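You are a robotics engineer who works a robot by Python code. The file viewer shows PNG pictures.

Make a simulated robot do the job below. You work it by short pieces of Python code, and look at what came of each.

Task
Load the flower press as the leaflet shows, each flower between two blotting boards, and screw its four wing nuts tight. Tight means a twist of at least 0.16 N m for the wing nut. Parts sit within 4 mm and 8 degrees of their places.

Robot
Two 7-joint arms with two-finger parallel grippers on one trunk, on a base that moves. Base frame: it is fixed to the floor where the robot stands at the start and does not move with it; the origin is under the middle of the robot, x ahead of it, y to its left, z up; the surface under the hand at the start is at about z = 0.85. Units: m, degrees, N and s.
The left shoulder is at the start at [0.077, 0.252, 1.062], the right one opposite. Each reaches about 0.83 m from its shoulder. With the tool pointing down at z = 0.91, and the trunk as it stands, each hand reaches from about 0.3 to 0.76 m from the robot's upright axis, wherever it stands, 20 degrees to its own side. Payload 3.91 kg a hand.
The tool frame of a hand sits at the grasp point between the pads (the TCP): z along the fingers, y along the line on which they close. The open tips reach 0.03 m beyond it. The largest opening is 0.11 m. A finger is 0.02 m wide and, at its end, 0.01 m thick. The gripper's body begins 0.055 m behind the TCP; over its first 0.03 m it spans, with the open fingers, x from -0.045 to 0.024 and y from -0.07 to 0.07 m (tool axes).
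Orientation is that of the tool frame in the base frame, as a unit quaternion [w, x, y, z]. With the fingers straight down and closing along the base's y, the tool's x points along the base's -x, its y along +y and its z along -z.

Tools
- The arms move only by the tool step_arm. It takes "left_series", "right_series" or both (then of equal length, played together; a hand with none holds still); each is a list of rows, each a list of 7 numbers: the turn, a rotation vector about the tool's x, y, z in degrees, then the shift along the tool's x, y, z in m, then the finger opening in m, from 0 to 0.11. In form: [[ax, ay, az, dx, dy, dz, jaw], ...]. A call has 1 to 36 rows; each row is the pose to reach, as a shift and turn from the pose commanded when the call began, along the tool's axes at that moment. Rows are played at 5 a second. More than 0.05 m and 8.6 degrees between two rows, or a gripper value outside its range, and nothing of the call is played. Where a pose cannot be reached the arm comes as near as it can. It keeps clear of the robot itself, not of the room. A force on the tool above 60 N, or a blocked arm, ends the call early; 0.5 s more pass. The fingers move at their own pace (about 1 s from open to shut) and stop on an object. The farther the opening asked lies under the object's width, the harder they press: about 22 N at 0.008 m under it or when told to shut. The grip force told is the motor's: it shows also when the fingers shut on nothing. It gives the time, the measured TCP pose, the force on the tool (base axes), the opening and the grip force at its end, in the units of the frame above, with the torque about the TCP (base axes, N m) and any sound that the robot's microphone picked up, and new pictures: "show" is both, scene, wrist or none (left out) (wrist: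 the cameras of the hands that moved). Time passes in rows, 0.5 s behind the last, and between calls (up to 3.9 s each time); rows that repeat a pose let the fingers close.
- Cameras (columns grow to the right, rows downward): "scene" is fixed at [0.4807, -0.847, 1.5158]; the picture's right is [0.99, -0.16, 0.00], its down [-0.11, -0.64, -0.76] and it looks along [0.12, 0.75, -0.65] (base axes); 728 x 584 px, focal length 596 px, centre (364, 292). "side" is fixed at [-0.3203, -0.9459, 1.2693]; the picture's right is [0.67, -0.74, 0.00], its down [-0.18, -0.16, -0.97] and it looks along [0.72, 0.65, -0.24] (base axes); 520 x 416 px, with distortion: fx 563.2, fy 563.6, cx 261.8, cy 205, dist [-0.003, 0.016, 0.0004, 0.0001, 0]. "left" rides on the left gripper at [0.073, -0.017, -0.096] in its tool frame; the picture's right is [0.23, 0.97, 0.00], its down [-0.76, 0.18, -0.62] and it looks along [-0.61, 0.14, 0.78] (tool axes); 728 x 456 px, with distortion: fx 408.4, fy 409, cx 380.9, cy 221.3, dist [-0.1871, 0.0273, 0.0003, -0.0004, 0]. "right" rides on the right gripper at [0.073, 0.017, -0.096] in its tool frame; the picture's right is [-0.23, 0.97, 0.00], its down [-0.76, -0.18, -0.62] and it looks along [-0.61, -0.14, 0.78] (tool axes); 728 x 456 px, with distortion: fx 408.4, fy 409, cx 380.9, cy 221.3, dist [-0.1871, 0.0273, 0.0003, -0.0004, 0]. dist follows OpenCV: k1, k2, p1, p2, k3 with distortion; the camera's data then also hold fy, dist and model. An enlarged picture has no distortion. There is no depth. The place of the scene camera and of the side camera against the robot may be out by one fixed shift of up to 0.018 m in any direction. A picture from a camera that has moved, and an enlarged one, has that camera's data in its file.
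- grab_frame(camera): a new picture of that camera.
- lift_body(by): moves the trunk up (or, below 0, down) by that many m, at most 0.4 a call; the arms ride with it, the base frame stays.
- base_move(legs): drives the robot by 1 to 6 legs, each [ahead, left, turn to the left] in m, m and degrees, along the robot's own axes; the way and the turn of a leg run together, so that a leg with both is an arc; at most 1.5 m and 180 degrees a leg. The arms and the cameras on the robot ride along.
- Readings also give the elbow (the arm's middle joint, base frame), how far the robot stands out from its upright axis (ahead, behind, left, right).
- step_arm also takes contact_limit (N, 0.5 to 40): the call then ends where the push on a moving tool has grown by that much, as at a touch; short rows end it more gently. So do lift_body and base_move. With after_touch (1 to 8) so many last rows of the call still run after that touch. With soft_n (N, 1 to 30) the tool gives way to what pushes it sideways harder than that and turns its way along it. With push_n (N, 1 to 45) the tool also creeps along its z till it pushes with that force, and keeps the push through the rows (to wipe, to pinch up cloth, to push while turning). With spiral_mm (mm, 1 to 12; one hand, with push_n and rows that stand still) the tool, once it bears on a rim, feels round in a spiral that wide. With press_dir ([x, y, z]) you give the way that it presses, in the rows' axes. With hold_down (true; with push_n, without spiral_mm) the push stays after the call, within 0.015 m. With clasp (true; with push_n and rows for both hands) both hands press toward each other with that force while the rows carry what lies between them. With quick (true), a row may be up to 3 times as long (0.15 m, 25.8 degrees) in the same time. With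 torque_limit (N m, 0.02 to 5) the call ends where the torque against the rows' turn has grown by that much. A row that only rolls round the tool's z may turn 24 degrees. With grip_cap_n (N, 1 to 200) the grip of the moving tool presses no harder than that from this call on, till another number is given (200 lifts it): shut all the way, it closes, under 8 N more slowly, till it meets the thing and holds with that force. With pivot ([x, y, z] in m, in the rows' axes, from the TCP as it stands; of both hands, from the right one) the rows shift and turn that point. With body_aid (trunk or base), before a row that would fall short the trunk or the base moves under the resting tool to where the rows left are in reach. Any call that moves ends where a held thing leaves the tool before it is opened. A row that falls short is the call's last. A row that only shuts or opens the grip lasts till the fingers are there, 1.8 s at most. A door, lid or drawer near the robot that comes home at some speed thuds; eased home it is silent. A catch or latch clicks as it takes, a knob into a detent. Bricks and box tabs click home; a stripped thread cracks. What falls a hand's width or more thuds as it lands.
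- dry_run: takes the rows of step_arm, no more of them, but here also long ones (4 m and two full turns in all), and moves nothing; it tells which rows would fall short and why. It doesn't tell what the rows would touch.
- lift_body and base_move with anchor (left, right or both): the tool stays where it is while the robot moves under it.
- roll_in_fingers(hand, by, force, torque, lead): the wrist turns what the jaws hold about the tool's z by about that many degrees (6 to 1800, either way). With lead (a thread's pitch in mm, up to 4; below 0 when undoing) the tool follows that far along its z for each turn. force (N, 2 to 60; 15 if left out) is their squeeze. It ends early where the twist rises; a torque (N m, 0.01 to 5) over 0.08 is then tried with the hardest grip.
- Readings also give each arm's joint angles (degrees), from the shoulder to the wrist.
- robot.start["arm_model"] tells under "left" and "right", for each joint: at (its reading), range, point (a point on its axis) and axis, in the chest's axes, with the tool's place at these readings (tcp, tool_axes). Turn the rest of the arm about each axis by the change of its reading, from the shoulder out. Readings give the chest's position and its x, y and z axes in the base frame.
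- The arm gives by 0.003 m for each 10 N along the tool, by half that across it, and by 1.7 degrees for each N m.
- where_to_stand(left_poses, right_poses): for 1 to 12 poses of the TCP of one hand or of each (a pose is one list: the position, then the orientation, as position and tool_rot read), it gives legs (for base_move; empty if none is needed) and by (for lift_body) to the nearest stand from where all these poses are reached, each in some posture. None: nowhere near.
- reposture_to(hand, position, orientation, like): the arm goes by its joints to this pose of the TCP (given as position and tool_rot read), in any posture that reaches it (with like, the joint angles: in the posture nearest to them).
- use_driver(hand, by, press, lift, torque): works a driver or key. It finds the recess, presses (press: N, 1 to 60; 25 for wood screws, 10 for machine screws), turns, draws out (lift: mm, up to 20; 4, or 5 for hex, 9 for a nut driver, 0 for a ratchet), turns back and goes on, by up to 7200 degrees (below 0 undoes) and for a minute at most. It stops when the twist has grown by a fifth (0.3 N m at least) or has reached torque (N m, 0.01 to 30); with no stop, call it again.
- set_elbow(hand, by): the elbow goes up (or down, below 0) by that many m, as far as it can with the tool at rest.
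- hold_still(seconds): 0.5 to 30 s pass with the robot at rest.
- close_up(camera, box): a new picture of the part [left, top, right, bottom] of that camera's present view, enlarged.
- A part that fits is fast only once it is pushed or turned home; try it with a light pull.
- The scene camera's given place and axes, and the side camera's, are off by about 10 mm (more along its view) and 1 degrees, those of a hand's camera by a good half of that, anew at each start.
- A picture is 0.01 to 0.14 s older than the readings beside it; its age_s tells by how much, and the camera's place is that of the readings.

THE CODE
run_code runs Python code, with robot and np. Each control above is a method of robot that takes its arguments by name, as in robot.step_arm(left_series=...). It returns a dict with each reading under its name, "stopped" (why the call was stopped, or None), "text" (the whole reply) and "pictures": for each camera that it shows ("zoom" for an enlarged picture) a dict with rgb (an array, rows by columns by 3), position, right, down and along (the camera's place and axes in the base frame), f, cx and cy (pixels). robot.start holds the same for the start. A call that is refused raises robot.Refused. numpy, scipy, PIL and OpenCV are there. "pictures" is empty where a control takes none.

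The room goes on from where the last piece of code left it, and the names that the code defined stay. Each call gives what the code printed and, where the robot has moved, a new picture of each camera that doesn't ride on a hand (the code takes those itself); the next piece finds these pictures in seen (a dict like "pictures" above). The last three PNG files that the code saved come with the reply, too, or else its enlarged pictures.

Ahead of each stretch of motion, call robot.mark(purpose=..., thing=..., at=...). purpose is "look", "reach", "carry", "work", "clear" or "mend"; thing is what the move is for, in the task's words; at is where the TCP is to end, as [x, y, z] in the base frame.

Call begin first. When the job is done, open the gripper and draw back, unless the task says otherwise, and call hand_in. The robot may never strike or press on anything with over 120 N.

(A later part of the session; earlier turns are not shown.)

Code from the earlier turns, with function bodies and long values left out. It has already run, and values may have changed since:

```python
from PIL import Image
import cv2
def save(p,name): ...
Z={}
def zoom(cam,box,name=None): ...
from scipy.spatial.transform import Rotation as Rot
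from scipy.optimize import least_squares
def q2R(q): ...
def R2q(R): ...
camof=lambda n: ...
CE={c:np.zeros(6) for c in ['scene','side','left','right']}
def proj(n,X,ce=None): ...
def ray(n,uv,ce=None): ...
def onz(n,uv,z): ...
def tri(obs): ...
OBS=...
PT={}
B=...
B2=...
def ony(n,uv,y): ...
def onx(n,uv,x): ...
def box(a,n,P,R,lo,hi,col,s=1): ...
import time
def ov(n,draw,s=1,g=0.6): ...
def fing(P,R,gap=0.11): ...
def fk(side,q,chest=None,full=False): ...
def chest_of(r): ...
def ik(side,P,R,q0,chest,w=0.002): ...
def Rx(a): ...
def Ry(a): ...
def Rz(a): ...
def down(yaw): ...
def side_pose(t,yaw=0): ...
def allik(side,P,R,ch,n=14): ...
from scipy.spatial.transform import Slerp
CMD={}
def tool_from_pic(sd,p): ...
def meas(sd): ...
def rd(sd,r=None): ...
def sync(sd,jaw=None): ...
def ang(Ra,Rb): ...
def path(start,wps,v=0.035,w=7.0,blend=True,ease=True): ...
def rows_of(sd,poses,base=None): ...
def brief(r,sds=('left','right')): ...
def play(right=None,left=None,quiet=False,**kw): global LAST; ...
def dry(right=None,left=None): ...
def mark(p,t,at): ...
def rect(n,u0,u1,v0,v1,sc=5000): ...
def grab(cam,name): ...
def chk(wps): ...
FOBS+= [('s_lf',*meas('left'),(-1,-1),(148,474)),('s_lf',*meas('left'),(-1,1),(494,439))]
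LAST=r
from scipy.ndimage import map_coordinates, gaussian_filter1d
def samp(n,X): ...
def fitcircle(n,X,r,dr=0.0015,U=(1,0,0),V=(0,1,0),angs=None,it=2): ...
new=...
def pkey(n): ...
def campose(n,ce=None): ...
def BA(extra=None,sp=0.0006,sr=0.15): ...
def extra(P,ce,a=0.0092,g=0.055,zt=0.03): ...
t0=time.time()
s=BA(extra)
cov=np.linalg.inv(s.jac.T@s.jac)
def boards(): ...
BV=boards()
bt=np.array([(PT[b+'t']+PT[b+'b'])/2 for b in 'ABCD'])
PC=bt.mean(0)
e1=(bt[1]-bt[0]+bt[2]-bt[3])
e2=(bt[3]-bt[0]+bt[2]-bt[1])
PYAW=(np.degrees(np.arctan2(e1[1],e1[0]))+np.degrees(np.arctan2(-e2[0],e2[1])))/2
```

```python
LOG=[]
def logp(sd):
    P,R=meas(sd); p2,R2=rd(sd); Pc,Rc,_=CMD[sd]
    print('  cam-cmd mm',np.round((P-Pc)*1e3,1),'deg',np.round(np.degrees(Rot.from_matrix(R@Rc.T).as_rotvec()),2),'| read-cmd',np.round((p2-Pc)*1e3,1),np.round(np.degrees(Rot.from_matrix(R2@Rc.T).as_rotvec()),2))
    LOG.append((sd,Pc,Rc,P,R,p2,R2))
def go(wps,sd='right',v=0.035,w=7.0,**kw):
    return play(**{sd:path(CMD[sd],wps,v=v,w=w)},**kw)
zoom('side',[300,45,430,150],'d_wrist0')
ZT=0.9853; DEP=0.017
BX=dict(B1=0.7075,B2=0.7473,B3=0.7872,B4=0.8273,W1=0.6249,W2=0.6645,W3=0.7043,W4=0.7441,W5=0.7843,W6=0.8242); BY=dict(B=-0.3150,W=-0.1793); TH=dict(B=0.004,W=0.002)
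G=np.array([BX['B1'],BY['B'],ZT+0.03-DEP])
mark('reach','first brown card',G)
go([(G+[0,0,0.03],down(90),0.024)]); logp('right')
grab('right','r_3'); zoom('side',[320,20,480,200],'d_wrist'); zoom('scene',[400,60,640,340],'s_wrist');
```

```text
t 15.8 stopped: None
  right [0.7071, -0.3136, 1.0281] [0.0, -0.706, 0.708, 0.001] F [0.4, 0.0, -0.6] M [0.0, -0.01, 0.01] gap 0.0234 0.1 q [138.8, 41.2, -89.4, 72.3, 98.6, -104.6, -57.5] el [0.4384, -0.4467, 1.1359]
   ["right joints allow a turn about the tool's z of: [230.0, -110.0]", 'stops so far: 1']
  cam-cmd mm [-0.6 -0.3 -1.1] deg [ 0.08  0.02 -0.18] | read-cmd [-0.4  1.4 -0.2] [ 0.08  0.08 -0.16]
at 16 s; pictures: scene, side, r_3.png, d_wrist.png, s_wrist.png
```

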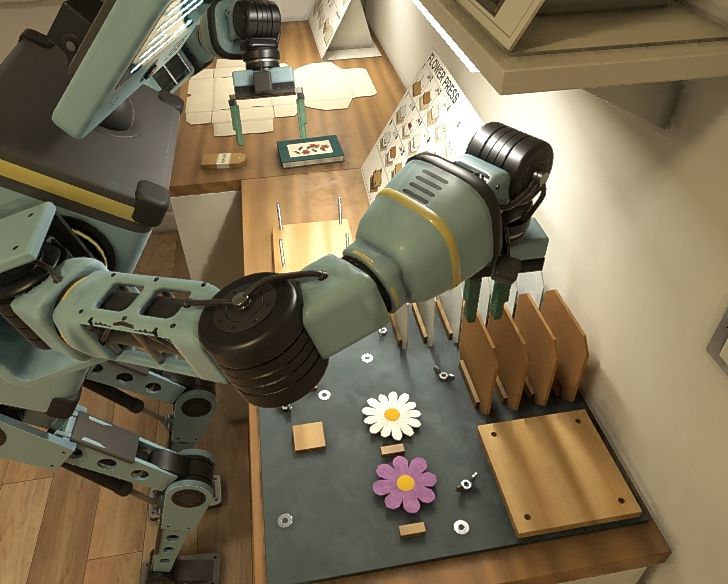

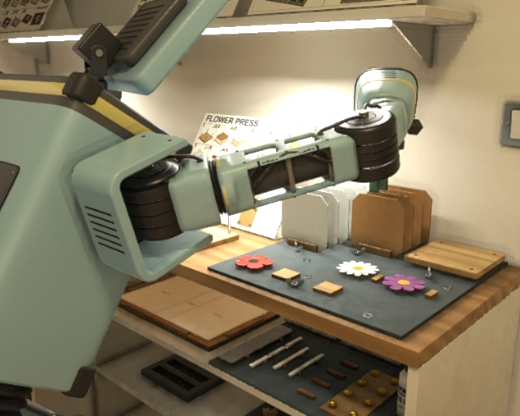

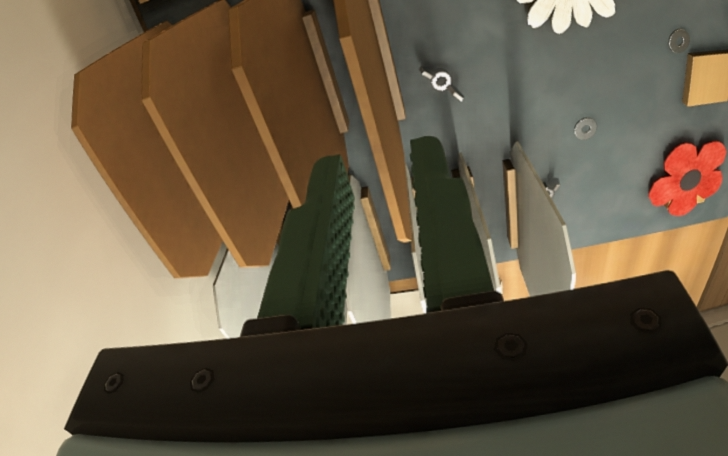

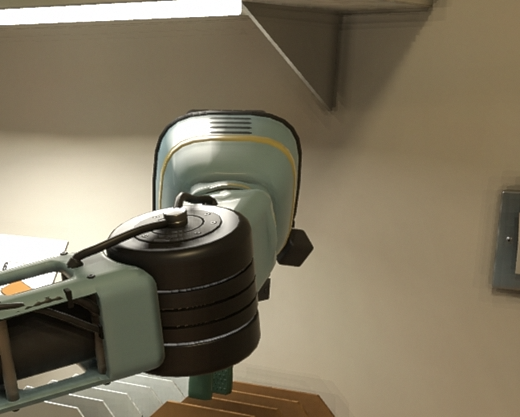

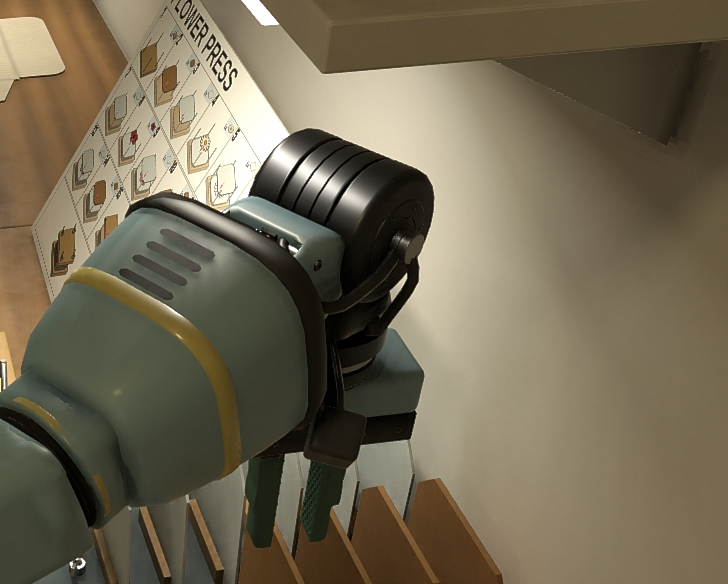

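```python
def octa(h=0.0641,c=0.018): return np.array([(h-c,h),(h,h-c),(h,-h+c),(h-c,-h),(-h+c,-h),(-h,-h+c),(-h,h-c),(-h+c,h)])
def poly(a,n,s,X,col,closed=True):
    X=np.array(X); Y=[]
    for i in range(len(X) if closed else len(X)-1): Y+=list(np.linspace(X[i],X[(i+1)%len(X)],8))
    uv=(proj(n,np.array(Y))+0.5)*s-0.5
    cv2.polylines(a,[np.int32(uv*16)],False,col,1,cv2.LINE_AA,4)
def circ(X,r,U=(1,0,0),V=(0,1,0)):
    t=np.linspace(0,2*np.pi,32,endpoint=False); return np.array(X)+r*(np.outer(np.cos(t),U)+np.outer(np.sin(t),V))
def rackb(k,dx): o=octa(); return np.stack([np.full(8,BX[k]+dx),BY[k[0]]+o[:,0],ZT-0.0641+o[:,1]],1)
def d1(a,n,s):
    for k in ['B1','B2','B3','B4','W1']: poly(a,n,s,rackb(k,-TH[k[0]]/2),(0,255,0))
    fing(*meas('right'),0.0234)(a,n,s)
Image.fromarray(ov('r_3',d1,2,0.8)).save('o1.png')
P,R=meas('right'); q=LAST['right_joint angles']; ch=chest_of(LAST)
def wristaxis(q,ch,sd='right'):
    q2=np.array(q,float); _,R1=fk(sd,q2,ch); q2[5]+=1; _,R2=fk(sd,q2,ch); v=Rot.from_matrix(R2@R1.T).as_rotvec(); return v/np.linalg.norm(v)
wa=wristaxis(q,ch); wc=P-0.19*R[:,2]; print(wa,wc)
U=np.cross(wa,[0,0,1]);U/=np.linalg.norm(U);V=np.cross(wa,U)
def d2(a,n,s):
    for h in(-0.045,0.045): poly(a,n,s,circ(wc+h*wa,0.04,U,V),(255,0,0))
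    poly(a,n,s,[wc+0.07*wa,wc-0.07*wa],(0,255,0),False)
Image.fromarray(np.hstack([ov('s_wrist',d2),np.vstack([ov('d_wrist',d2),np.zeros((167,520,3),np.uint8)])])).save('o2.png')
```

```text
[ 0.5349 -0.8449 -0.0022] [ 0.707  -0.3156  1.2172]
at 16 s; pictures: o1.png, o2.png
```

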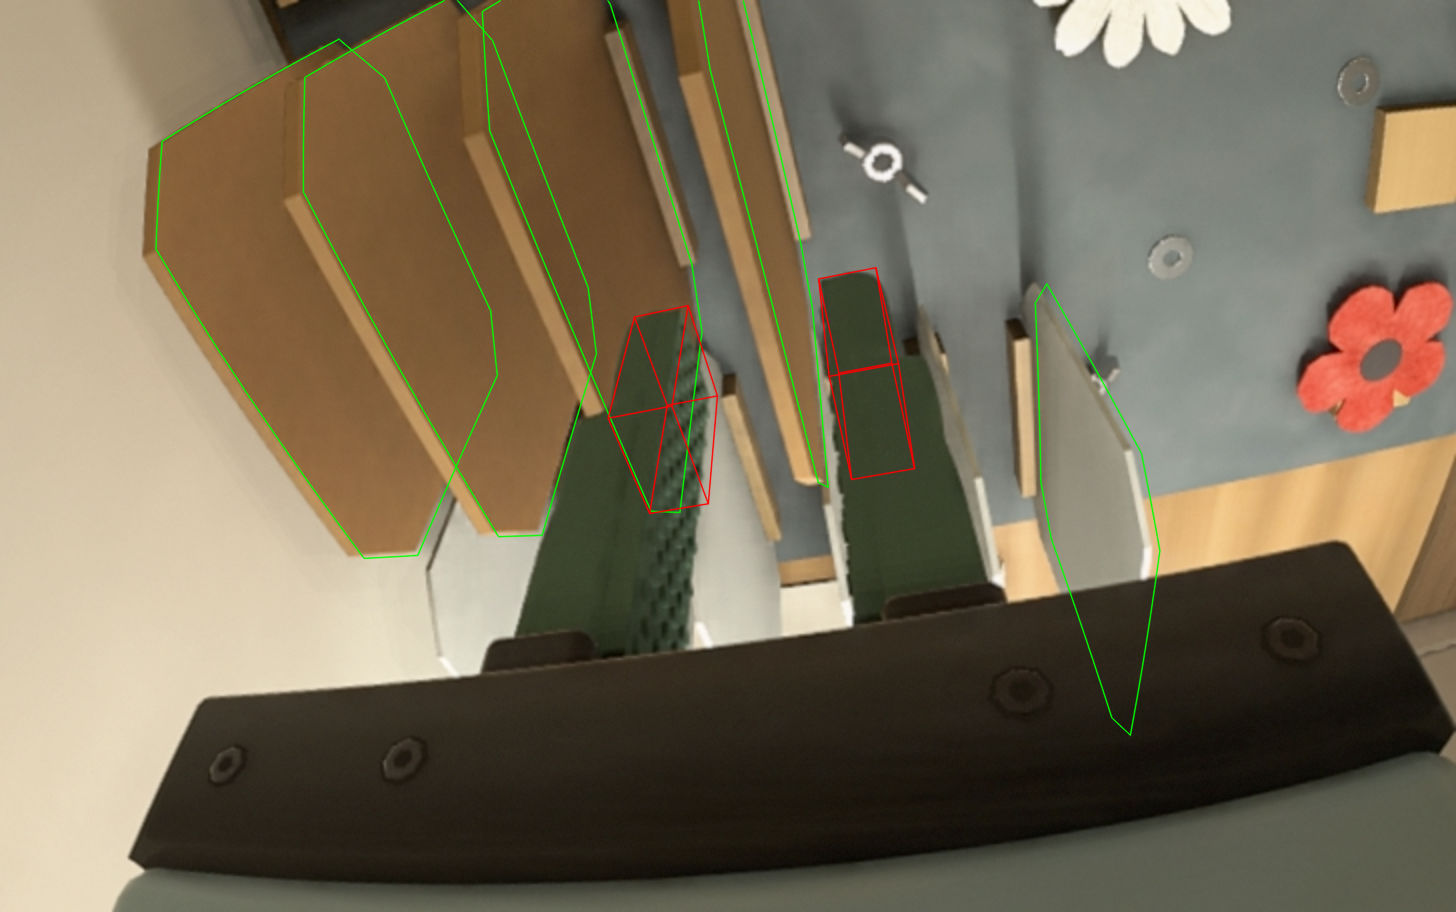

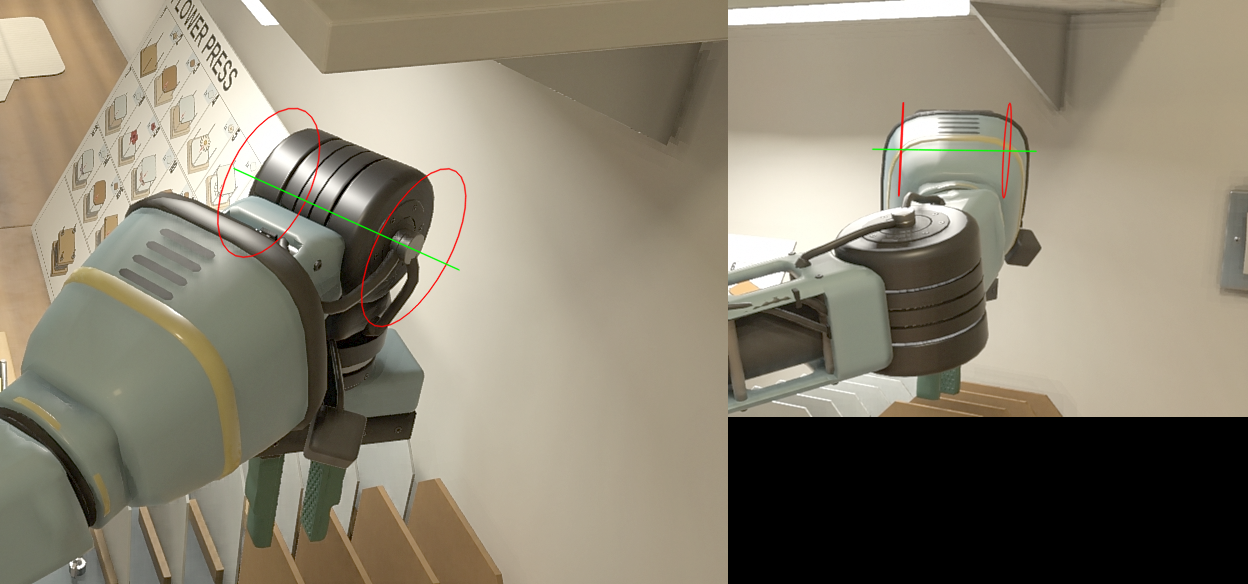

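```python
def topedge(k,n='r_t',ys=(-0.04,-0.02,0,0.02,0.04),show=True):
    """x of the board's top edge, from a hand picture"""
    X0=np.array([BX[k],BY[k[0]],ZT]); 
    uv=proj('r_3',X0) if False else None
    out=[]
    xs=np.linspace(-0.008,0.008,161); t=TH[k[0]]
    for y in ys:
        Xg=X0+np.stack(np.broadcast_arrays(xs[:,None],y+np.linspace(-0.004,0.004,9)[None,:],0),-1)
        c=samp(n,Xg).mean(1).sum(1); g=gaussian_filter1d(c,2,order=1); m=int(round(t/0.0001))
        sc=g[:-m]-g[m:]; i=sc.argmax(); out.append((xs[i]+xs[i+m])/2)
    return np.array(out)
def hzoom(sd,X,rad,name):
    p=robot.grab_frame(camera=sd)['pictures'][sd]; nm=sd[0]+'_tmp'; Z[nm]=p
    return azoom(nm,sd,X,rad,name)
def azoom(nfull,cam,X,rad,name):
    X=np.atleast_2d(X); uv=proj(nfull,X); c,R=campose(nfull); d=((X-c)@R)[:,2].min(); m=rad*Z[nfull]['f']/d
    h,w=Z[nfull]['rgb'].shape[:2]; lo=uv.min(0)-m; hi=uv.max(0)+m
    return zoom(cam,[max(0,lo[0]),max(0,lo[1]),min(w,hi[0]),min(h,hi[1])],name)
hzoom('right',[[BX['B1'],BY['B']-0.045,ZT],[BX['B1'],BY['B']+0.045,ZT]],0.005,'r_t')
e=topedge('B1'); print(e*1e3); P,R=meas('right')
dxt=BX['B1']+np.median(e)-(P[0]+R[0,2]*(P[2]-ZT)); print('board minus tool axis',dxt)
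```

```text
[1.2 1.1 1.  0.9 0.8]
board minus tool axis 0.0016074694008241242
at 16 s; pictures: r_t.png
```

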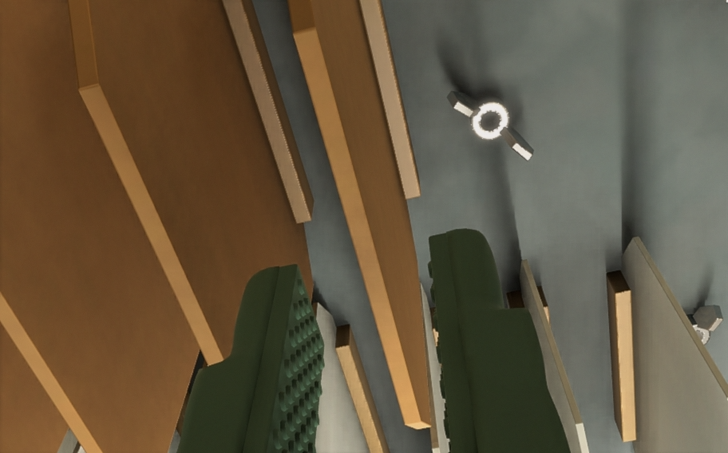

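```python
GX=0.0016
G=np.array([BX['B1']+GX,BY['B'],ZT+0.03-DEP])
mark('reach','first brown card',G)
ps=path(CMD['right'],[(G,down(90),0.018)],v=0.015)+[[G,down(90),0.0]]*2
play(right=ps); logp('right')
mark('carry','first brown card',G+[0,0,0.028])
go([(G+[0,0,0.028],down(90),0.0)],v=0.012); logp('right')
grab('right','r_4');
```

```text
t 17.6 stopped: None
  right [0.7091, -0.3156, 0.9991] [0.0, -0.706, 0.708, 0.001] F [0.1, 0.3, 0.1] M [-0.01, 0.02, -0.01] gap 0.003 22.1 q [136.3, 42.2, -90.9, 74.4, 97.9, -101.0, -57.0] el [0.4423, -0.457, 1.1275]
   ["right joints allow a turn about the tool's z of: [230.0, -110.0]", 'stops so far: 1']
  cam-cmd mm [0.1 0.5 0.3] deg [ 0.12  0.07 -0.1 ] | read-cmd [-0.  -0.6  0.8] [ 0.08  0.08 -0.16]
t 18.7 stopped: None
  right [0.7085, -0.3152, 1.0264] [0.001, -0.706, 0.708, 0.0] F [0.5, -0.6, -0.1] M [0.0, -0.03, 0.01] gap 0.003 21.7 q [138.4, 41.1, -89.6, 72.0, 98.4, -104.1, -57.8] el [0.4428, -0.451, 1.1346]
   ["right joints allow a turn about the tool's z of: [230.0, -110.0]", 'stops so far: 1']
  cam-cmd mm [-0.  -0.4 -0.1] deg [ 0.04 -0.09 -0.17] | read-cmd [-0.6 -0.2  0.1] [ 0.08 -0.08 -0.16]
at 19 s; pictures: scene, side, r_4.png
```

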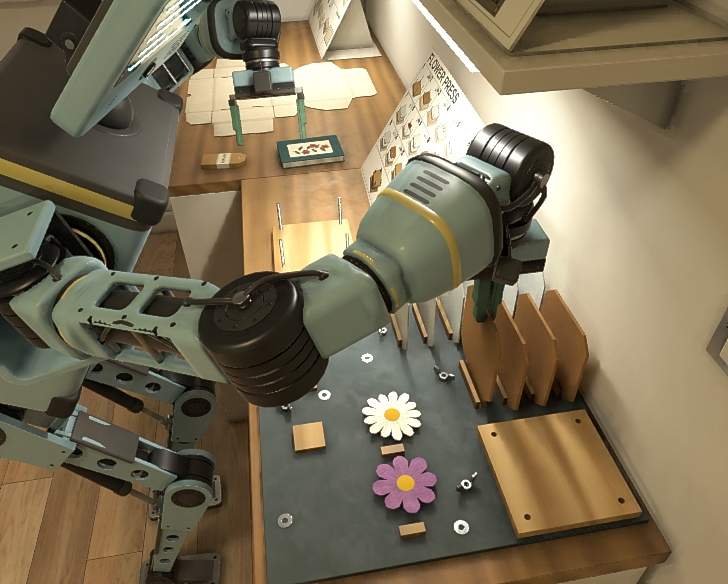

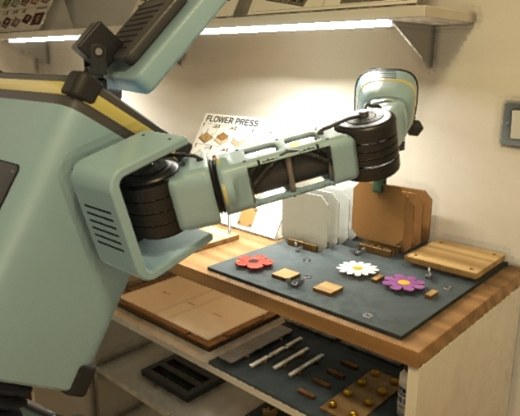

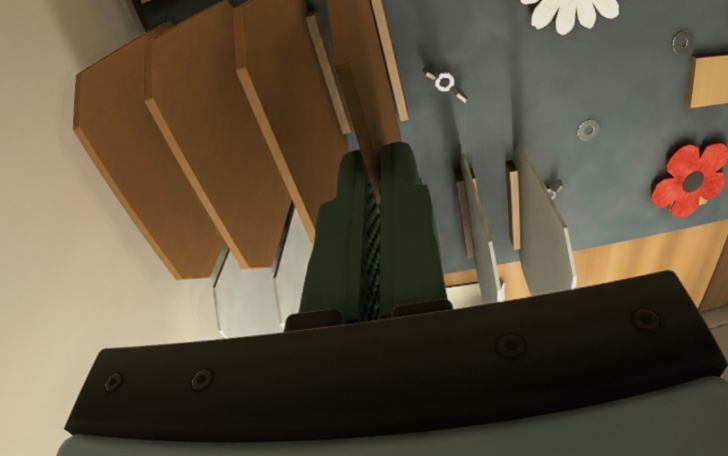

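```python
import itertools
INRACK=['B2','B3','B4','W1','W2','W3','W4','W5','W6']
ZB=0.8632; ZTOP=0.9232; STACK=ZB
def obstacles():
    O={k:((BX[k]-0.003,BY[k[0]]-0.065,0.857),(BX[k]+0.003,BY[k[0]]+0.065,ZT)) for k in INRACK}
    O['mat']=((0.40,-0.56,0.80),(0.86,-0.108,0.857)); O['table']=((0.385,-0.585,0.80),(0.87,0.6,0.851))
    O['stuff']=((0.43,-0.53,0.85),(0.68,-0.135,0.874)); O['railsW']=((0.618,-0.222,0.85),(0.835,-0.139,0.874)); O['railsB']=((0.699,-0.356,0.85),(0.836,-0.274,0.874))
    O['lid']=((0.689,-0.544,0.85),(0.838,-0.394,0.8775))
    O['wall']=((0.8615,-1,0),(1,1,2)); O['shelf']=((0.644,-0.425,1.335),(0.87,1,1.37))
    for b in 'ABCD': p=PT[b+'t']; O['bolt'+b]=((p[0]-0.003,p[1]-0.003,0.86),(p[0]+0.003,p[1]+0.003,ZTOP))
    for i in range(8): O['leaf%d'%i]=((0.636+0.154*i/8,-0.083,0.851+0.257*i/8),(0.86,0.37,0.851+0.257*(i+1)/8))
    for i in range(8): O['brk%d'%i]=((0.8616-0.176*(i+1)/8,-0.340,1.25+0.087*(i+0.5)/8),(0.87,-0.332,1.34))
    return O
def cloud(lo,hi,n=4): return np.array(list(itertools.product(*[np.linspace(a,b,n) for a,b in zip(lo,hi)])))
def handcloud(j,sd='right'):
    g=j/2; sg=1 if sd=='right' else -1
    t=np.linspace(0,2*np.pi,12,endpoint=False)
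    return dict(fing=np.vstack([cloud((-.01,g,0),(.01,g+.01,.03),3),cloud((-.01,-g-.01,0),(.01,-g,.03),3),cloud((-.012,g,-.06),(.012,g+.016,0),3),cloud((-.012,-g-.016,-.06),(.012,-g,0),3)]),
      body=np.vstack([cloud((-.024,-.058,-.1),(.024,.058,-.053)),cloud((-.045,-.02,-.1),(-.02,.02,-.06),3)]),cam=cloud((.055,.017*sg-.02,-.115),(.092,.017*sg+.02,-.08),3),
      wrist=np.vstack([np.stack([.045*np.cos(t),.045*np.sin(t),np.full(12,z)],1) for z in(-.11,-.14,-.17,-.21)]+[np.array([[0,0,-.235]])]))
def boardcloud(t,dep=DEP):
    o=octa(); pts=np.vstack([np.linspace(o[i],o[(i+1)%8],6) for i in range(8)])
    return np.stack([pts[:,0],np.zeros(len(pts)),0.03-dep+0.0641+pts[:,1]],1)
def clear(poses,held=None,sd='right',skip=(),top=5):
    O=obstacles(); res={}
    for i,(P,R,j) in enumerate(poses):
        parts=handcloud(j,sd)
        if held is not None: parts['held']=held
        for nm,c in parts.items():
            X=P+c@R.T
            for k,(lo,hi) in O.items():
                if k in skip: continue
                d=np.linalg.norm(np.maximum(0,np.maximum(np.array(lo)-X,X-np.array(hi))),axis=1).min()
                key=(nm,k.rstrip('01234567') if k[:3] in('lea','brk') else k)
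                if key not in res or d<res[key][0]: res[key]=(d,i)
    print('  clear:',[(k,round(v[0]*1e3),v[1]) for k,v in sorted(res.items(),key=lambda kv:kv[1][0])[:top]])
HB=0.0641
def place_pose(t_th,z,dy=0,dx=0,tilt=20,dep=DEP):
    """TCP pose with the board's far lower edge at height z, dy from its final place"""
    R=side_pose(tilt,PYAW); A=Rz(PYAW)
    E=np.array([PC[0],PC[1],z])+A@np.array([dx,HB+dy,0])
    return E+R[:,1]*t_th/2-R[:,2]*(2*HB-dep+0.03),R
def mid(Ra,Rb,u): return Slerp([0,1],Rot.from_matrix([Ra,Rb]))(u).as_matrix()
Ph,Rh=place_pose(0.004,ZTOP+0.008,dy=-0.003); print(Ph)
P0_,R0_,_=CMD['right']
wps=[((0.60,-0.322,1.04),mid(R0_,Rh,0.08),0),((0.525,-0.27,1.04),mid(R0_,Rh,0.45),0),((0.512,-0.15,1.015),mid(R0_,Rh,0.85),0),(Ph,Rh,0)]
ps=path(CMD['right'],wps); print(len(ps)); clear(ps,boardcloud(0.004),top=8); dry(right=ps)
Pp,Rp=place_pose(0.004,STACK); clear([[Pp,Rp,0]],boardcloud(0.004),top=10)
```

```text
[ 0.5158 -0.008   0.9814]
21
  clear: [(('held', 'W1'), 5, 2), (('held', 'W2'), 8, 1), (('held', 'boltC'), 12, 20), (('held', 'boltD'), 12, 20), (('held', 'W3'), 12, 0), (('held', 'stuff'), 15, 0), (('held', 'railsB'), 17, 0), (('held', 'boltA'), 18, 16)]
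every row is in reach
  clear: [(('held', 'boltC'), 0, 0), (('held', 'boltD'), 0, 0), (('held', 'boltB'), 6, 0), (('held', 'boltA'), 6, 0), (('held', 'table'), 14, 0), (('body', 'stuff'), 25, 0), (('body', 'table'), 26, 0), (('body', 'mat'), 31, 0), (('wrist', 'stuff'), 36, 0), (('fing', 'table'), 43, 0)]
at 19 s; pictures: scene, side
```

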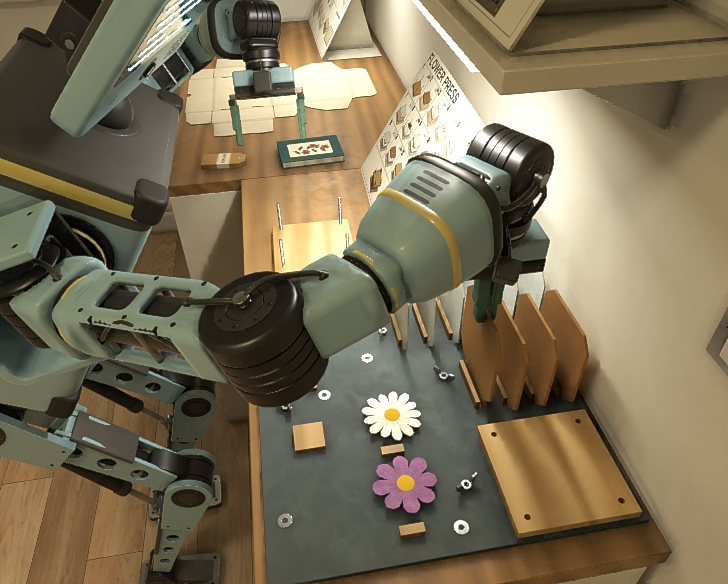

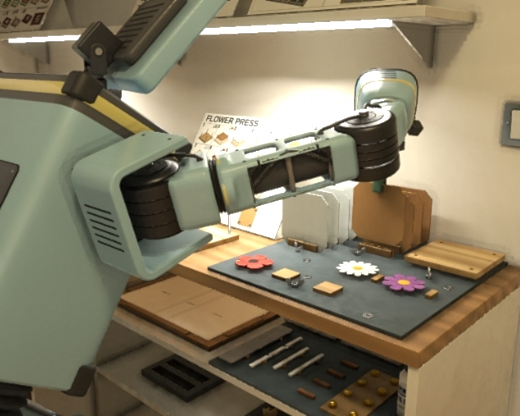

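```python
TILT=16
Ph,Rh=place_pose(0.004,ZTOP+0.008,dy=-0.003,tilt=TILT)
wps=[((0.60,-0.335,1.04),mid(R0_,Rh,0.03),0),((0.52,-0.285,1.045),mid(R0_,Rh,0.42),0),((0.512,-0.15,1.02),mid(R0_,Rh,0.88),0),(Ph,Rh,0)]
ps=path(CMD['right'],wps); print(len(ps)); clear(ps,boardcloud(0.004),top=8)
mark('carry','first brown card',Ph)
play(right=ps); logp('right')
grab('left','l_3'); grab('right','r_5')
zoom('scene',[255,150,385,285],'s_h1'); zoom('left',[320,60,570,290],'l_h1');
```

```text
22
  clear: [(('held', 'boltD'), 12, 21), (('held', 'boltC'), 12, 21), (('held', 'W3'), 15, 0), (('held', 'W2'), 16, 1), (('held', 'stuff'), 16, 0), (('held', 'railsB'), 16, 0), (('held', 'W1'), 20, 2), (('held', 'lid'), 28, 0)]
t 23.5 stopped: None
  right [0.5156, -0.0098, 0.9715] [0.005, 0.007, 0.799, 0.602] F [-0.5, -0.4, 0.0] M [0.03, -0.04, 0.02] gap 0.003 21.4 q [126.2, 49.2, -101.0, 127.5, 138.3, -13.2, 36.5] el [0.4197, -0.4838, 1.0691]
   ["right joints allow a turn about the tool's z of: [160.0, -240.0]", 'stops so far: 1']
  cam-cmd mm [-0.2  0.8  0.2] deg [0.05 0.09 0.1 ] | read-cmd [-0.1  1.4 -0.5] [-0.01  0.03  0.09]
at 24 s; pictures: scene, side, r_5.png, s_h1.png, l_h1.png
```

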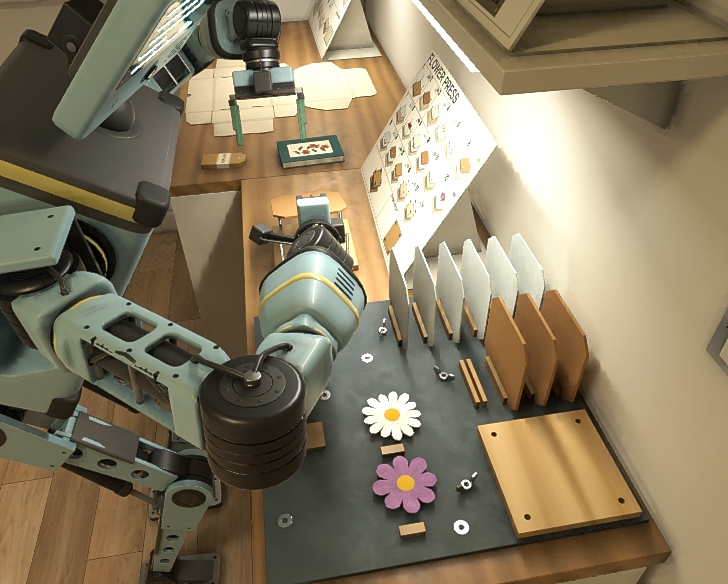

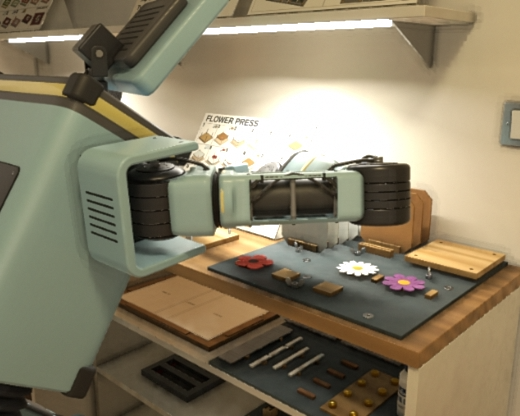

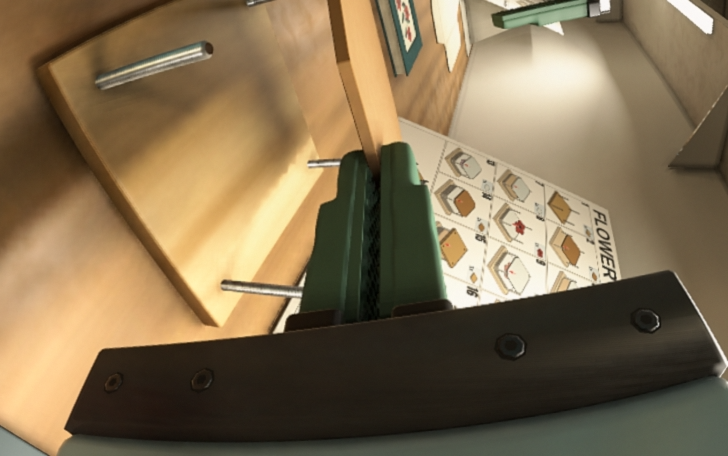

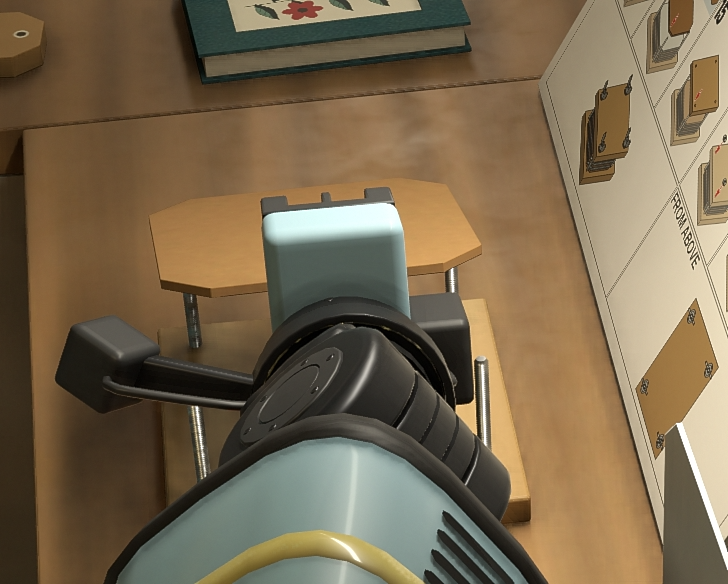

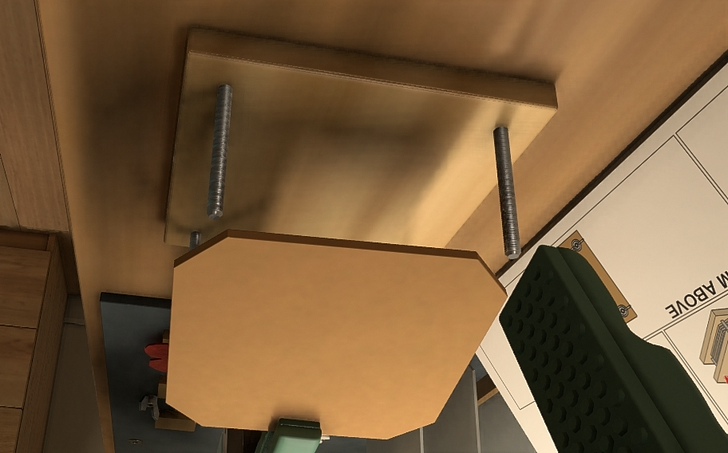

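```python
def edgeobs(n,segs,w=6,m=8,thr=4.0):
    """for 3D segments: (segment index, u, measured pixel, normal)"""
    im=np.asarray(Z[n]['rgb']).astype(np.float32); H,W=im.shape[:2]; out=[]
    for si,(a,b) in enumerate(segs):
        us=np.linspace(0.15,0.85,m); X=a+np.outer(us,b-a); uv=proj(n,X); uv2=proj(n,X+(b-a)*0.01); t=uv2-uv; t/=np.linalg.norm(t,axis=1)[:,None]; nn=np.stack([-t[:,1],t[:,0]],1)
        ks=np.arange(-w,w+0.01,0.25)
        for u,p,tt,nv in zip(us,uv,t,nn):
            if not(w<p[0]<W-w and w<p[1]<H-w): continue
            pp=p+ks[:,None,None]*nv+np.arange(-2,3)[None,:,None]*tt
            c=np.stack([map_coordinates(im[...,ch],[pp[...,1],pp[...,0]],order=1) for ch in range(3)],-1).mean(1)
            g=np.linalg.norm(gaussian_filter1d(c,3,axis=0,order=1),axis=1)*4; g2=g*np.exp(-0.5*(ks/w)**2); i=g2.argmax()
            if g[i]>thr and 1<i<len(ks)-2: out.append((si,u,p+ks[i]*nv,nv))
    return out
def fitmodel(model,x0,sig,views,ws=(8,5,3),m=8):
    """model(x,n) gives segments for the view n"""
    x=np.array(x0,float); x0=x.copy(); sig=np.array(sig,float)
    for w in ws:
        ob={n:edgeobs(n,model(x,n),w,m) for n in views}
        def res(xx):
            r=[(xx-x0)/sig]
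            for n,o in ob.items():
                if not o: continue
                sg=np.array(model(xx,n)); si=np.array([k[0] for k in o]); u=np.array([k[1] for k in o])[:,None]
                X=sg[si,0]*(1-u)+sg[si,1]*u
                r.append(((proj(n,X)-np.array([k[2] for k in o]))*np.array([k[3] for k in o])).sum(1)/0.7)
            return np.concatenate(r)
        s=least_squares(res,x,loss='cauchy',f_scale=1.5,x_scale=sig); x=s.x
    r=s.fun[len(x):]*0.7
    return x,(len(r),round(float(np.median(np.abs(r))),2),round(float(np.mean(np.abs(r)<1)),2))
def octsegs(C,R,h=HB,c=0.018):
    o=octa(h,c); V=C+o[:,:1]*R[:,0]+o[:,1:]*R[:,1]; return [(V[i],V[(i+1)%8]) for i in range(8)]
def drawsegs(segs,col=(0,255,0)):
    def d(a,n,s):
        for p,q in segs: poly(a,n,s,[p,q],col,False)
    return d
def boltsegs(z0=None,r=0.00275,n=None,which='ABCD'):
    out=[]; c,_=campose(n)
    for b in which:
        p=(PT[b+'t']+PT[b+'b'])/2; d=p-c; u=np.array([-d[1],d[0],0]); u/=np.linalg.norm(u)
        for sg in(-1,1): out.append((np.array([p[0],p[1],z0 or ZB])+sg*r*u,np.array([p[0],p[1],ZTOP])+sg*r*u))
    return out
def held_frame(P,R,th,dep=DEP):
    """centre of the top face and its axes (x across, y away from the hand, z up)"""
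    return P+R[:,2]*(0.03-dep+HB)+R[:,1]*th/2,np.stack([-R[:,0],R[:,2],R[:,1]],1)
P,R,_=CMD['right']; C0,Rb0=held_frame(P,R,0.004)
mod=lambda x,n: octsegs(C0+x[:3],Rot.from_rotvec(x[3:6]).as_matrix()@Rb0,x[6],x[7])
x,info=fitmodel(mod,[0]*6+[HB,0.018],[.003,.003,.003,.02,.01,.01,.001,.001],['l_h1','s_h1']); print(x[:3]*1e3,np.degrees(x[3:6]),x[6:],info)
def d(a,n,s): drawsegs(mod(x,n))(a,n,s); drawsegs(boltsegs(n=n),(255,0,0))(a,n,s)
Image.fromarray(ov('l_h1',d,2,0.8)).save('o1.png'); Image.fromarray(ov('s_h1',d,1.6,0.8)).save('o2.png')
print(Z['l_h1']['position'],Z['l_b2']['position'])
```

```text
[-3.6013  3.4588 -0.5315] [0.3065 0.8043 3.0086] [0.0638 0.0182] (119, 0.25, 0.92)
[0.4526 0.3546 1.0703] [0.4526 0.3546 1.0702]
at 24 s; pictures: o1.png, o2.png
```

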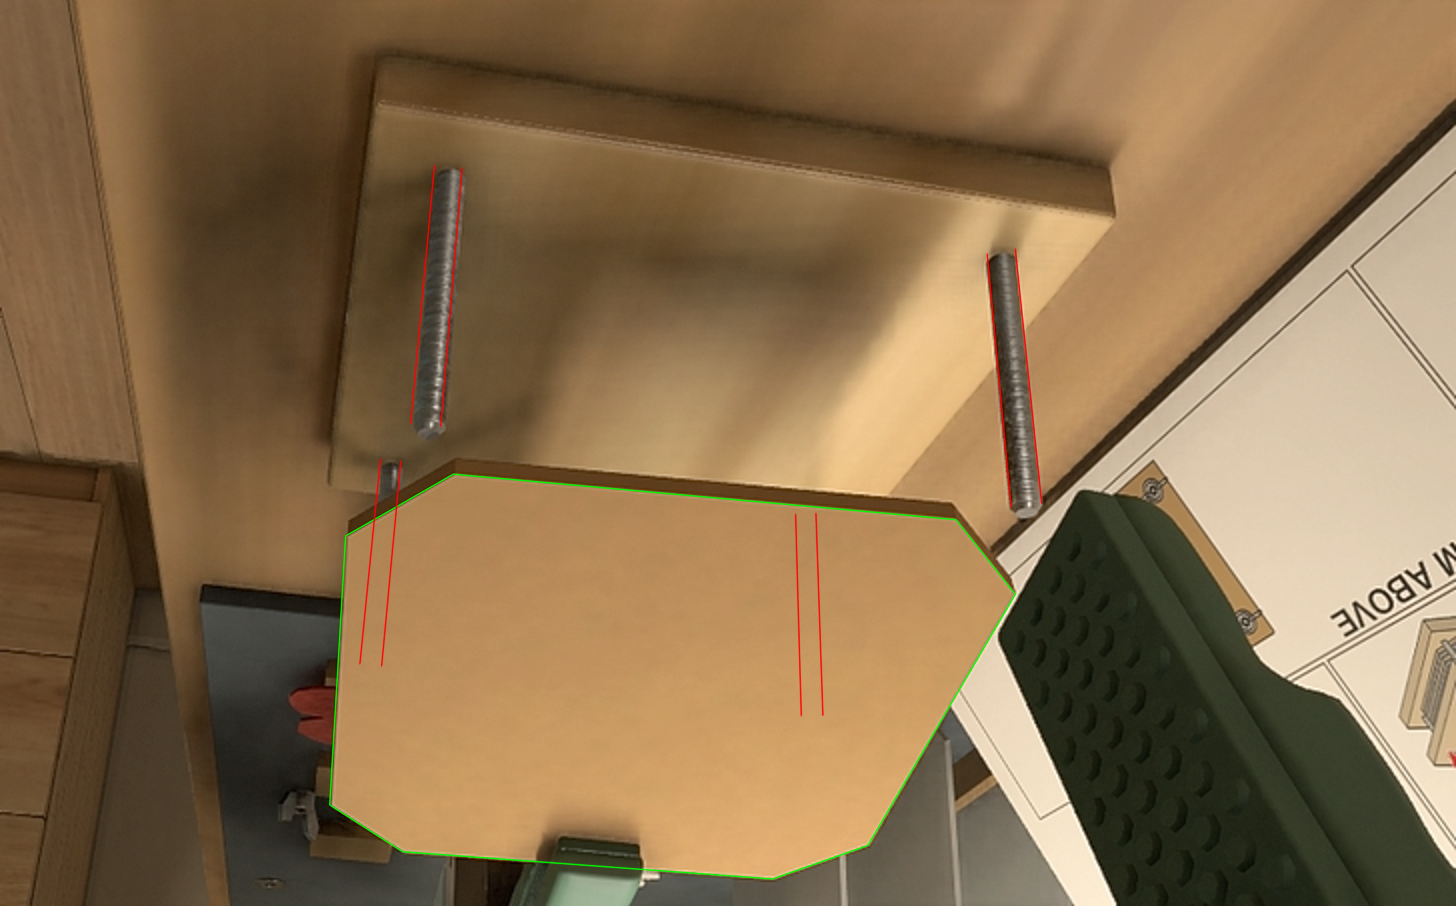

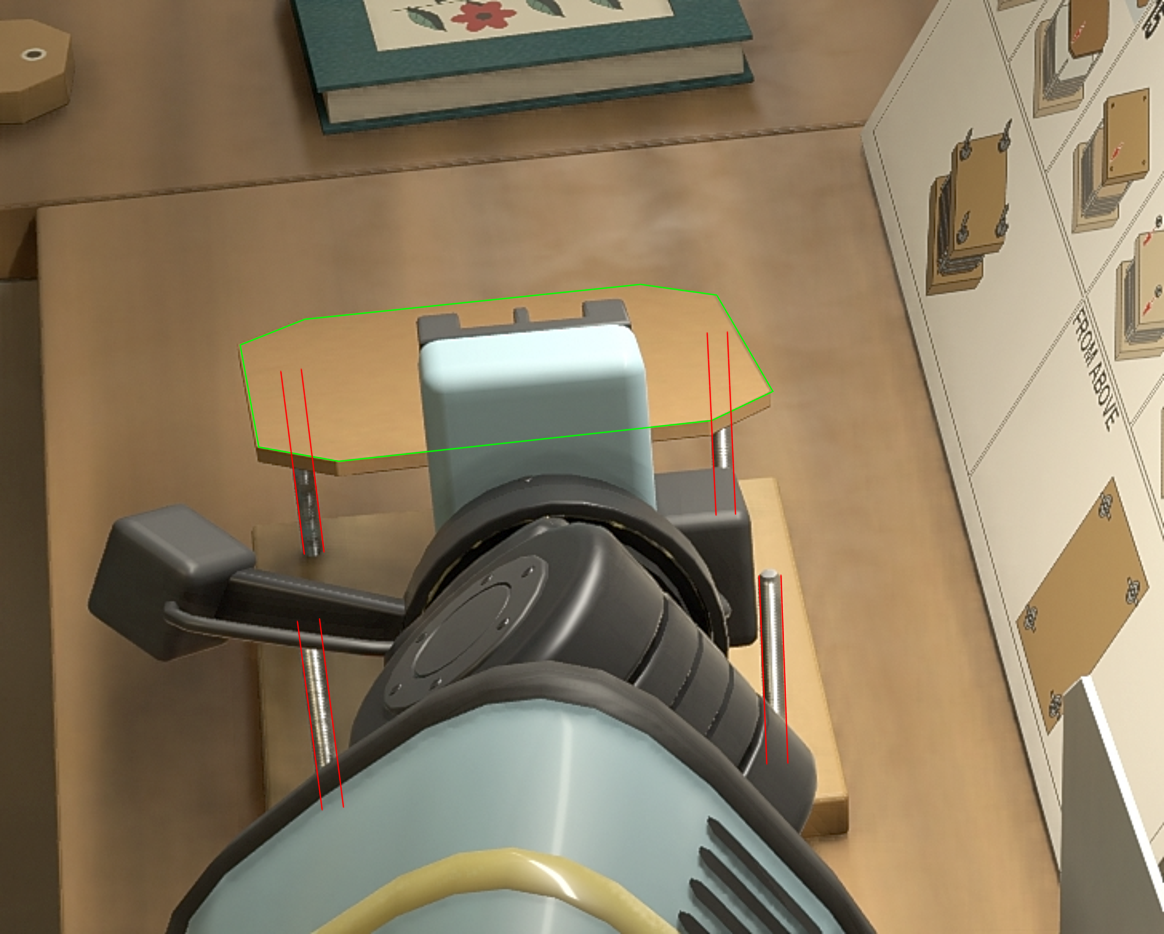

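```python
def gripov(P,R,gap):
    def d(a,n,s):
        fing(P,R,gap)(a,n,s); box(a,n,P,R,(-.02,-.056,-.069),(.02,.056,-.051),(255,255,0),s)
    return d
Z['l_h2']=zoom('left',[340,200,500,300])
def d(a,n,s): drawsegs(mod(x,n))(a,n,s); gripov(P,R,0.003)(a,n,s)
Image.fromarray(np.hstack([ov('l_h2',d,1,0.8),ov('s_h1',d,1,0.8)[:453]])).save('o1.png')
# the card in the hand's own camera, after the lift and now
Pm,Rm=meas('right'); Cb=R.T@(C0+x[:3]-P); Rb=R.T@Rot.from_rotvec(x[3:6]).as_matrix()@Rb0; print(Cb)
def dd(Pm,Rm):
    def d(a,n,s):
        drawsegs(octsegs(Pm+Rm@Cb,Rm@Rb))(a,n,s); drawsegs(octsegs(*held_frame(Pm,Rm,0.004)),(255,0,0))(a,n,s)
    return d
Image.fromarray(np.hstack([ov('r_4',dd(*tool_from_pic('right',Z['r_4'])),3,0.8)[:700,800:1400],ov('r_5',dd(Pm,Rm),3,0.8)[:700,800:1400]])).save('o2.png')
```

```text
[0.0037 0.0024 0.0805]
at 24 s; pictures: o1.png, o2.png
```

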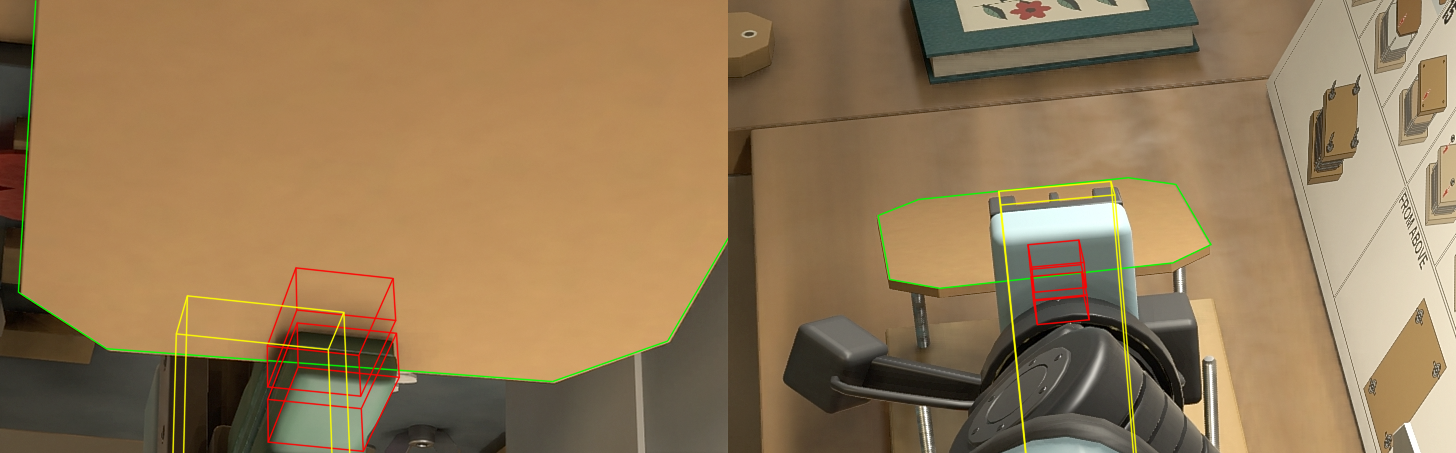

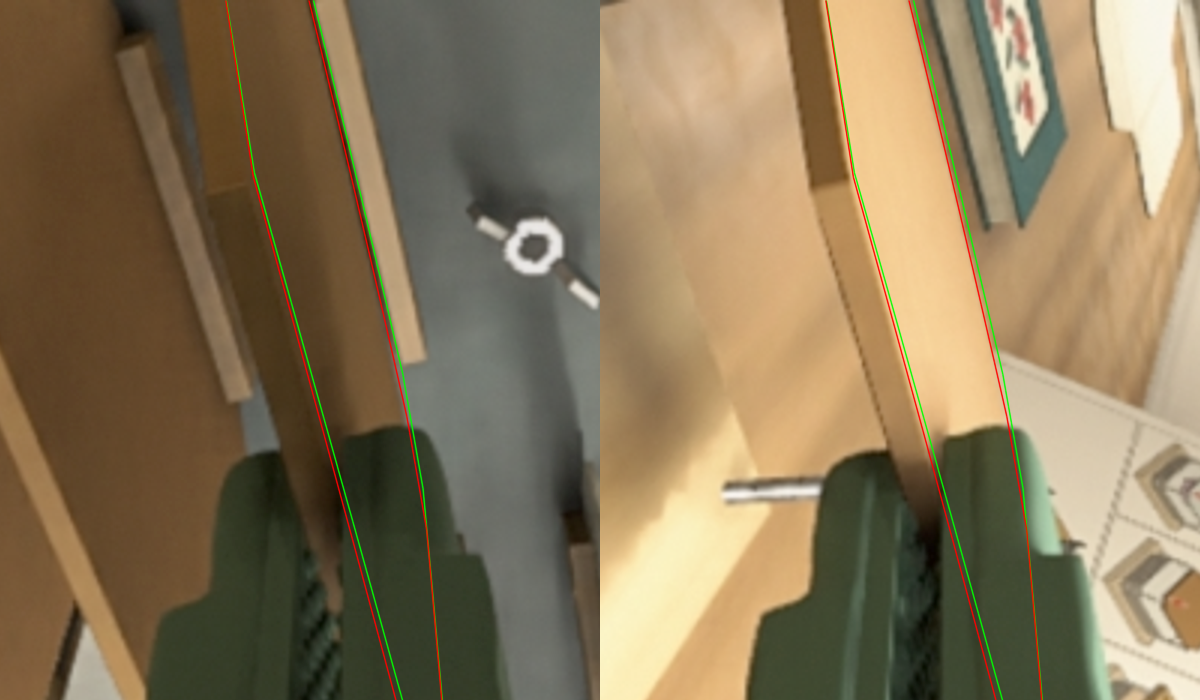

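```python
HB=0.0639
def board_target(th,z,tilt,dy=0,dx=0):
    A=Rz(PYAW); Rw=A@Rx(-tilt); E=np.array([PC[0],PC[1],z])+A@np.array([dx,HB+dy,0])
    return E-Rw[:,1]*HB+Rw[:,2]*th,Rw
def tcp_for(Cw,Rw,Cb,Rb):
    R=Rw@Rb.T; return Cw-R@Cb,R
def lay_poses(th,Cb,Rb,tilt,stack,tau=30,gap=0.016):
    dyf=-0.0007 if th>0.003 else -0.0004; dy0=-min(0.003,0.0007+2*HB*(1-np.cos(np.radians(tilt)))/2)
    T=lambda z,dy: (*tcp_for(*board_target(th,z,tilt,dy),Cb,Rb),0.0)
    ps=path(CMD['right'],[T(ZTOP+0.004,dy0)],v=0.006,w=2,ease=False)
    ps+=path(ps[-1],[T(stack+0.005,dy0)],v=0.012)
    ps+=path(ps[-1],[T(stack+0.0003,dyf)],v=0.003,ease=False)
    P1,R1,_=ps[-1]; Cw,Rw=board_target(th,stack,tilt,dyf)
    E=Cw+Rw[:,1]*HB-Rw[:,2]*th; N0=E-Rw[:,1]*2*HB; Nt=R1.T@(N0-P1); ov_=0.03-Nt[2]
    A=Rz(PYAW); beta1=np.degrees(np.arcsin((0.0015+ov_*np.sin(np.radians(tau))+0.01*np.cos(np.radians(tau)))/(2*HB)))
    rel=[]
    for u in(0.1,0.35,0.65,0.9,1.0):
        b=tilt+(beta1-tilt)*u; R=A@Rx(-(tau-tilt)*u)@A.T@R1; N=E-(A@Rx(-b))[:,1]*2*HB; g=th+(gap-th)*min(1,0.35+u)
        rel.append([N-R@np.array([Nt[0],-g/2,Nt[2]]),R,g])
    Pe,Re,_=rel[-1]; out=ov_*np.cos(np.radians(tau))+0.006
    rel+=[[Pe-A[:,1]*out*u,Re,gap] for u in(0.2,0.45,0.7,1.0)]
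    print('overlap',round(ov_*1e3,1),'beta',round(beta1,1))
    return ps,rel
ps,rel=lay_poses(0.004,Cb,Rb,TILT,STACK); print(len(ps),len(rel)); clear(ps+rel,top=6); dry(right=ps+rel)
mark('carry','first brown card',ps[-1][0])
play(right=ps); logp('right')
zoom('left',[320,40,570,240],'l_h1');zoom('scene',[255,180,385,290],'s_h1')
P,R,_=CMD['right']; C0,Rb0=P+R@Cb,R@Rb
def fitboard(C0,Rb0,views,sig=(.003,.003,.002,.02,.01,.05),ws=(8,5,3)):
    mod=lambda x,n: octsegs(C0+x[:3],Rot.from_rotvec(x[3:6]).as_matrix()@Rb0,HB,0.0182)
    x,info=fitmodel(mod,[0]*6,sig,views,ws); print('  board fit mm',np.round(x[:3]*1e3,1),'deg',np.round(np.degrees(x[3:6]),2),info)
    ims=[ov(n,drawsegs(mod(x,n)),1,0.8) for n in views]; H=max(i.shape[0] for i in ims)
    Image.fromarray(np.hstack([np.pad(i,((0,H-i.shape[0]),(0,0),(0,0))) for i in ims])).save('fit.png')
    return C0+x[:3],Rot.from_rotvec(x[3:6]).as_matrix()@Rb0
fitboard(C0,Rb0,['l_h1','s_h1']);
```

```text
overlap 13.2 beta 7.5
10 9
  clear: [(('body', 'stuff'), 10, 9), (('body', 'table'), 13, 9), (('fing', 'table'), 13, 14), (('body', 'mat'), 16, 18), (('wrist', 'stuff'), 19, 9), (('wrist', 'mat'), 36, 9)]
every row is in reach
t 26.1 stopped: None
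  right [0.5134, -0.0117, 0.9063] [0.028, 0.026, 0.799, 0.6] F [-0.5, -1.4, -0.4] M [0.13, 0.05, 0.06] gap 0.003 22.5 q [118.3, 48.8, -105.2, 127.2, 131.1, -6.0, 33.4] el [0.419, -0.4831, 1.029]
   ["right joints allow a turn about the tool's z of: [170.0, -230.0]", 'stops so far: 1']
  cam-cmd mm [-0.5 -0.6 -0.4] deg [ 0.05  0.1  -0.24] | read-cmd [-1.6  0.5  1.1] [ 0.11  0.03 -0.23]
  board fit mm [ 0.1 -1.3  0.6] deg [ 0.42  0.1  -0.03] (121, 0.48, 0.79)
at 26 s; pictures: scene, side, l_h1.png, s_h1.png, fit.png
```

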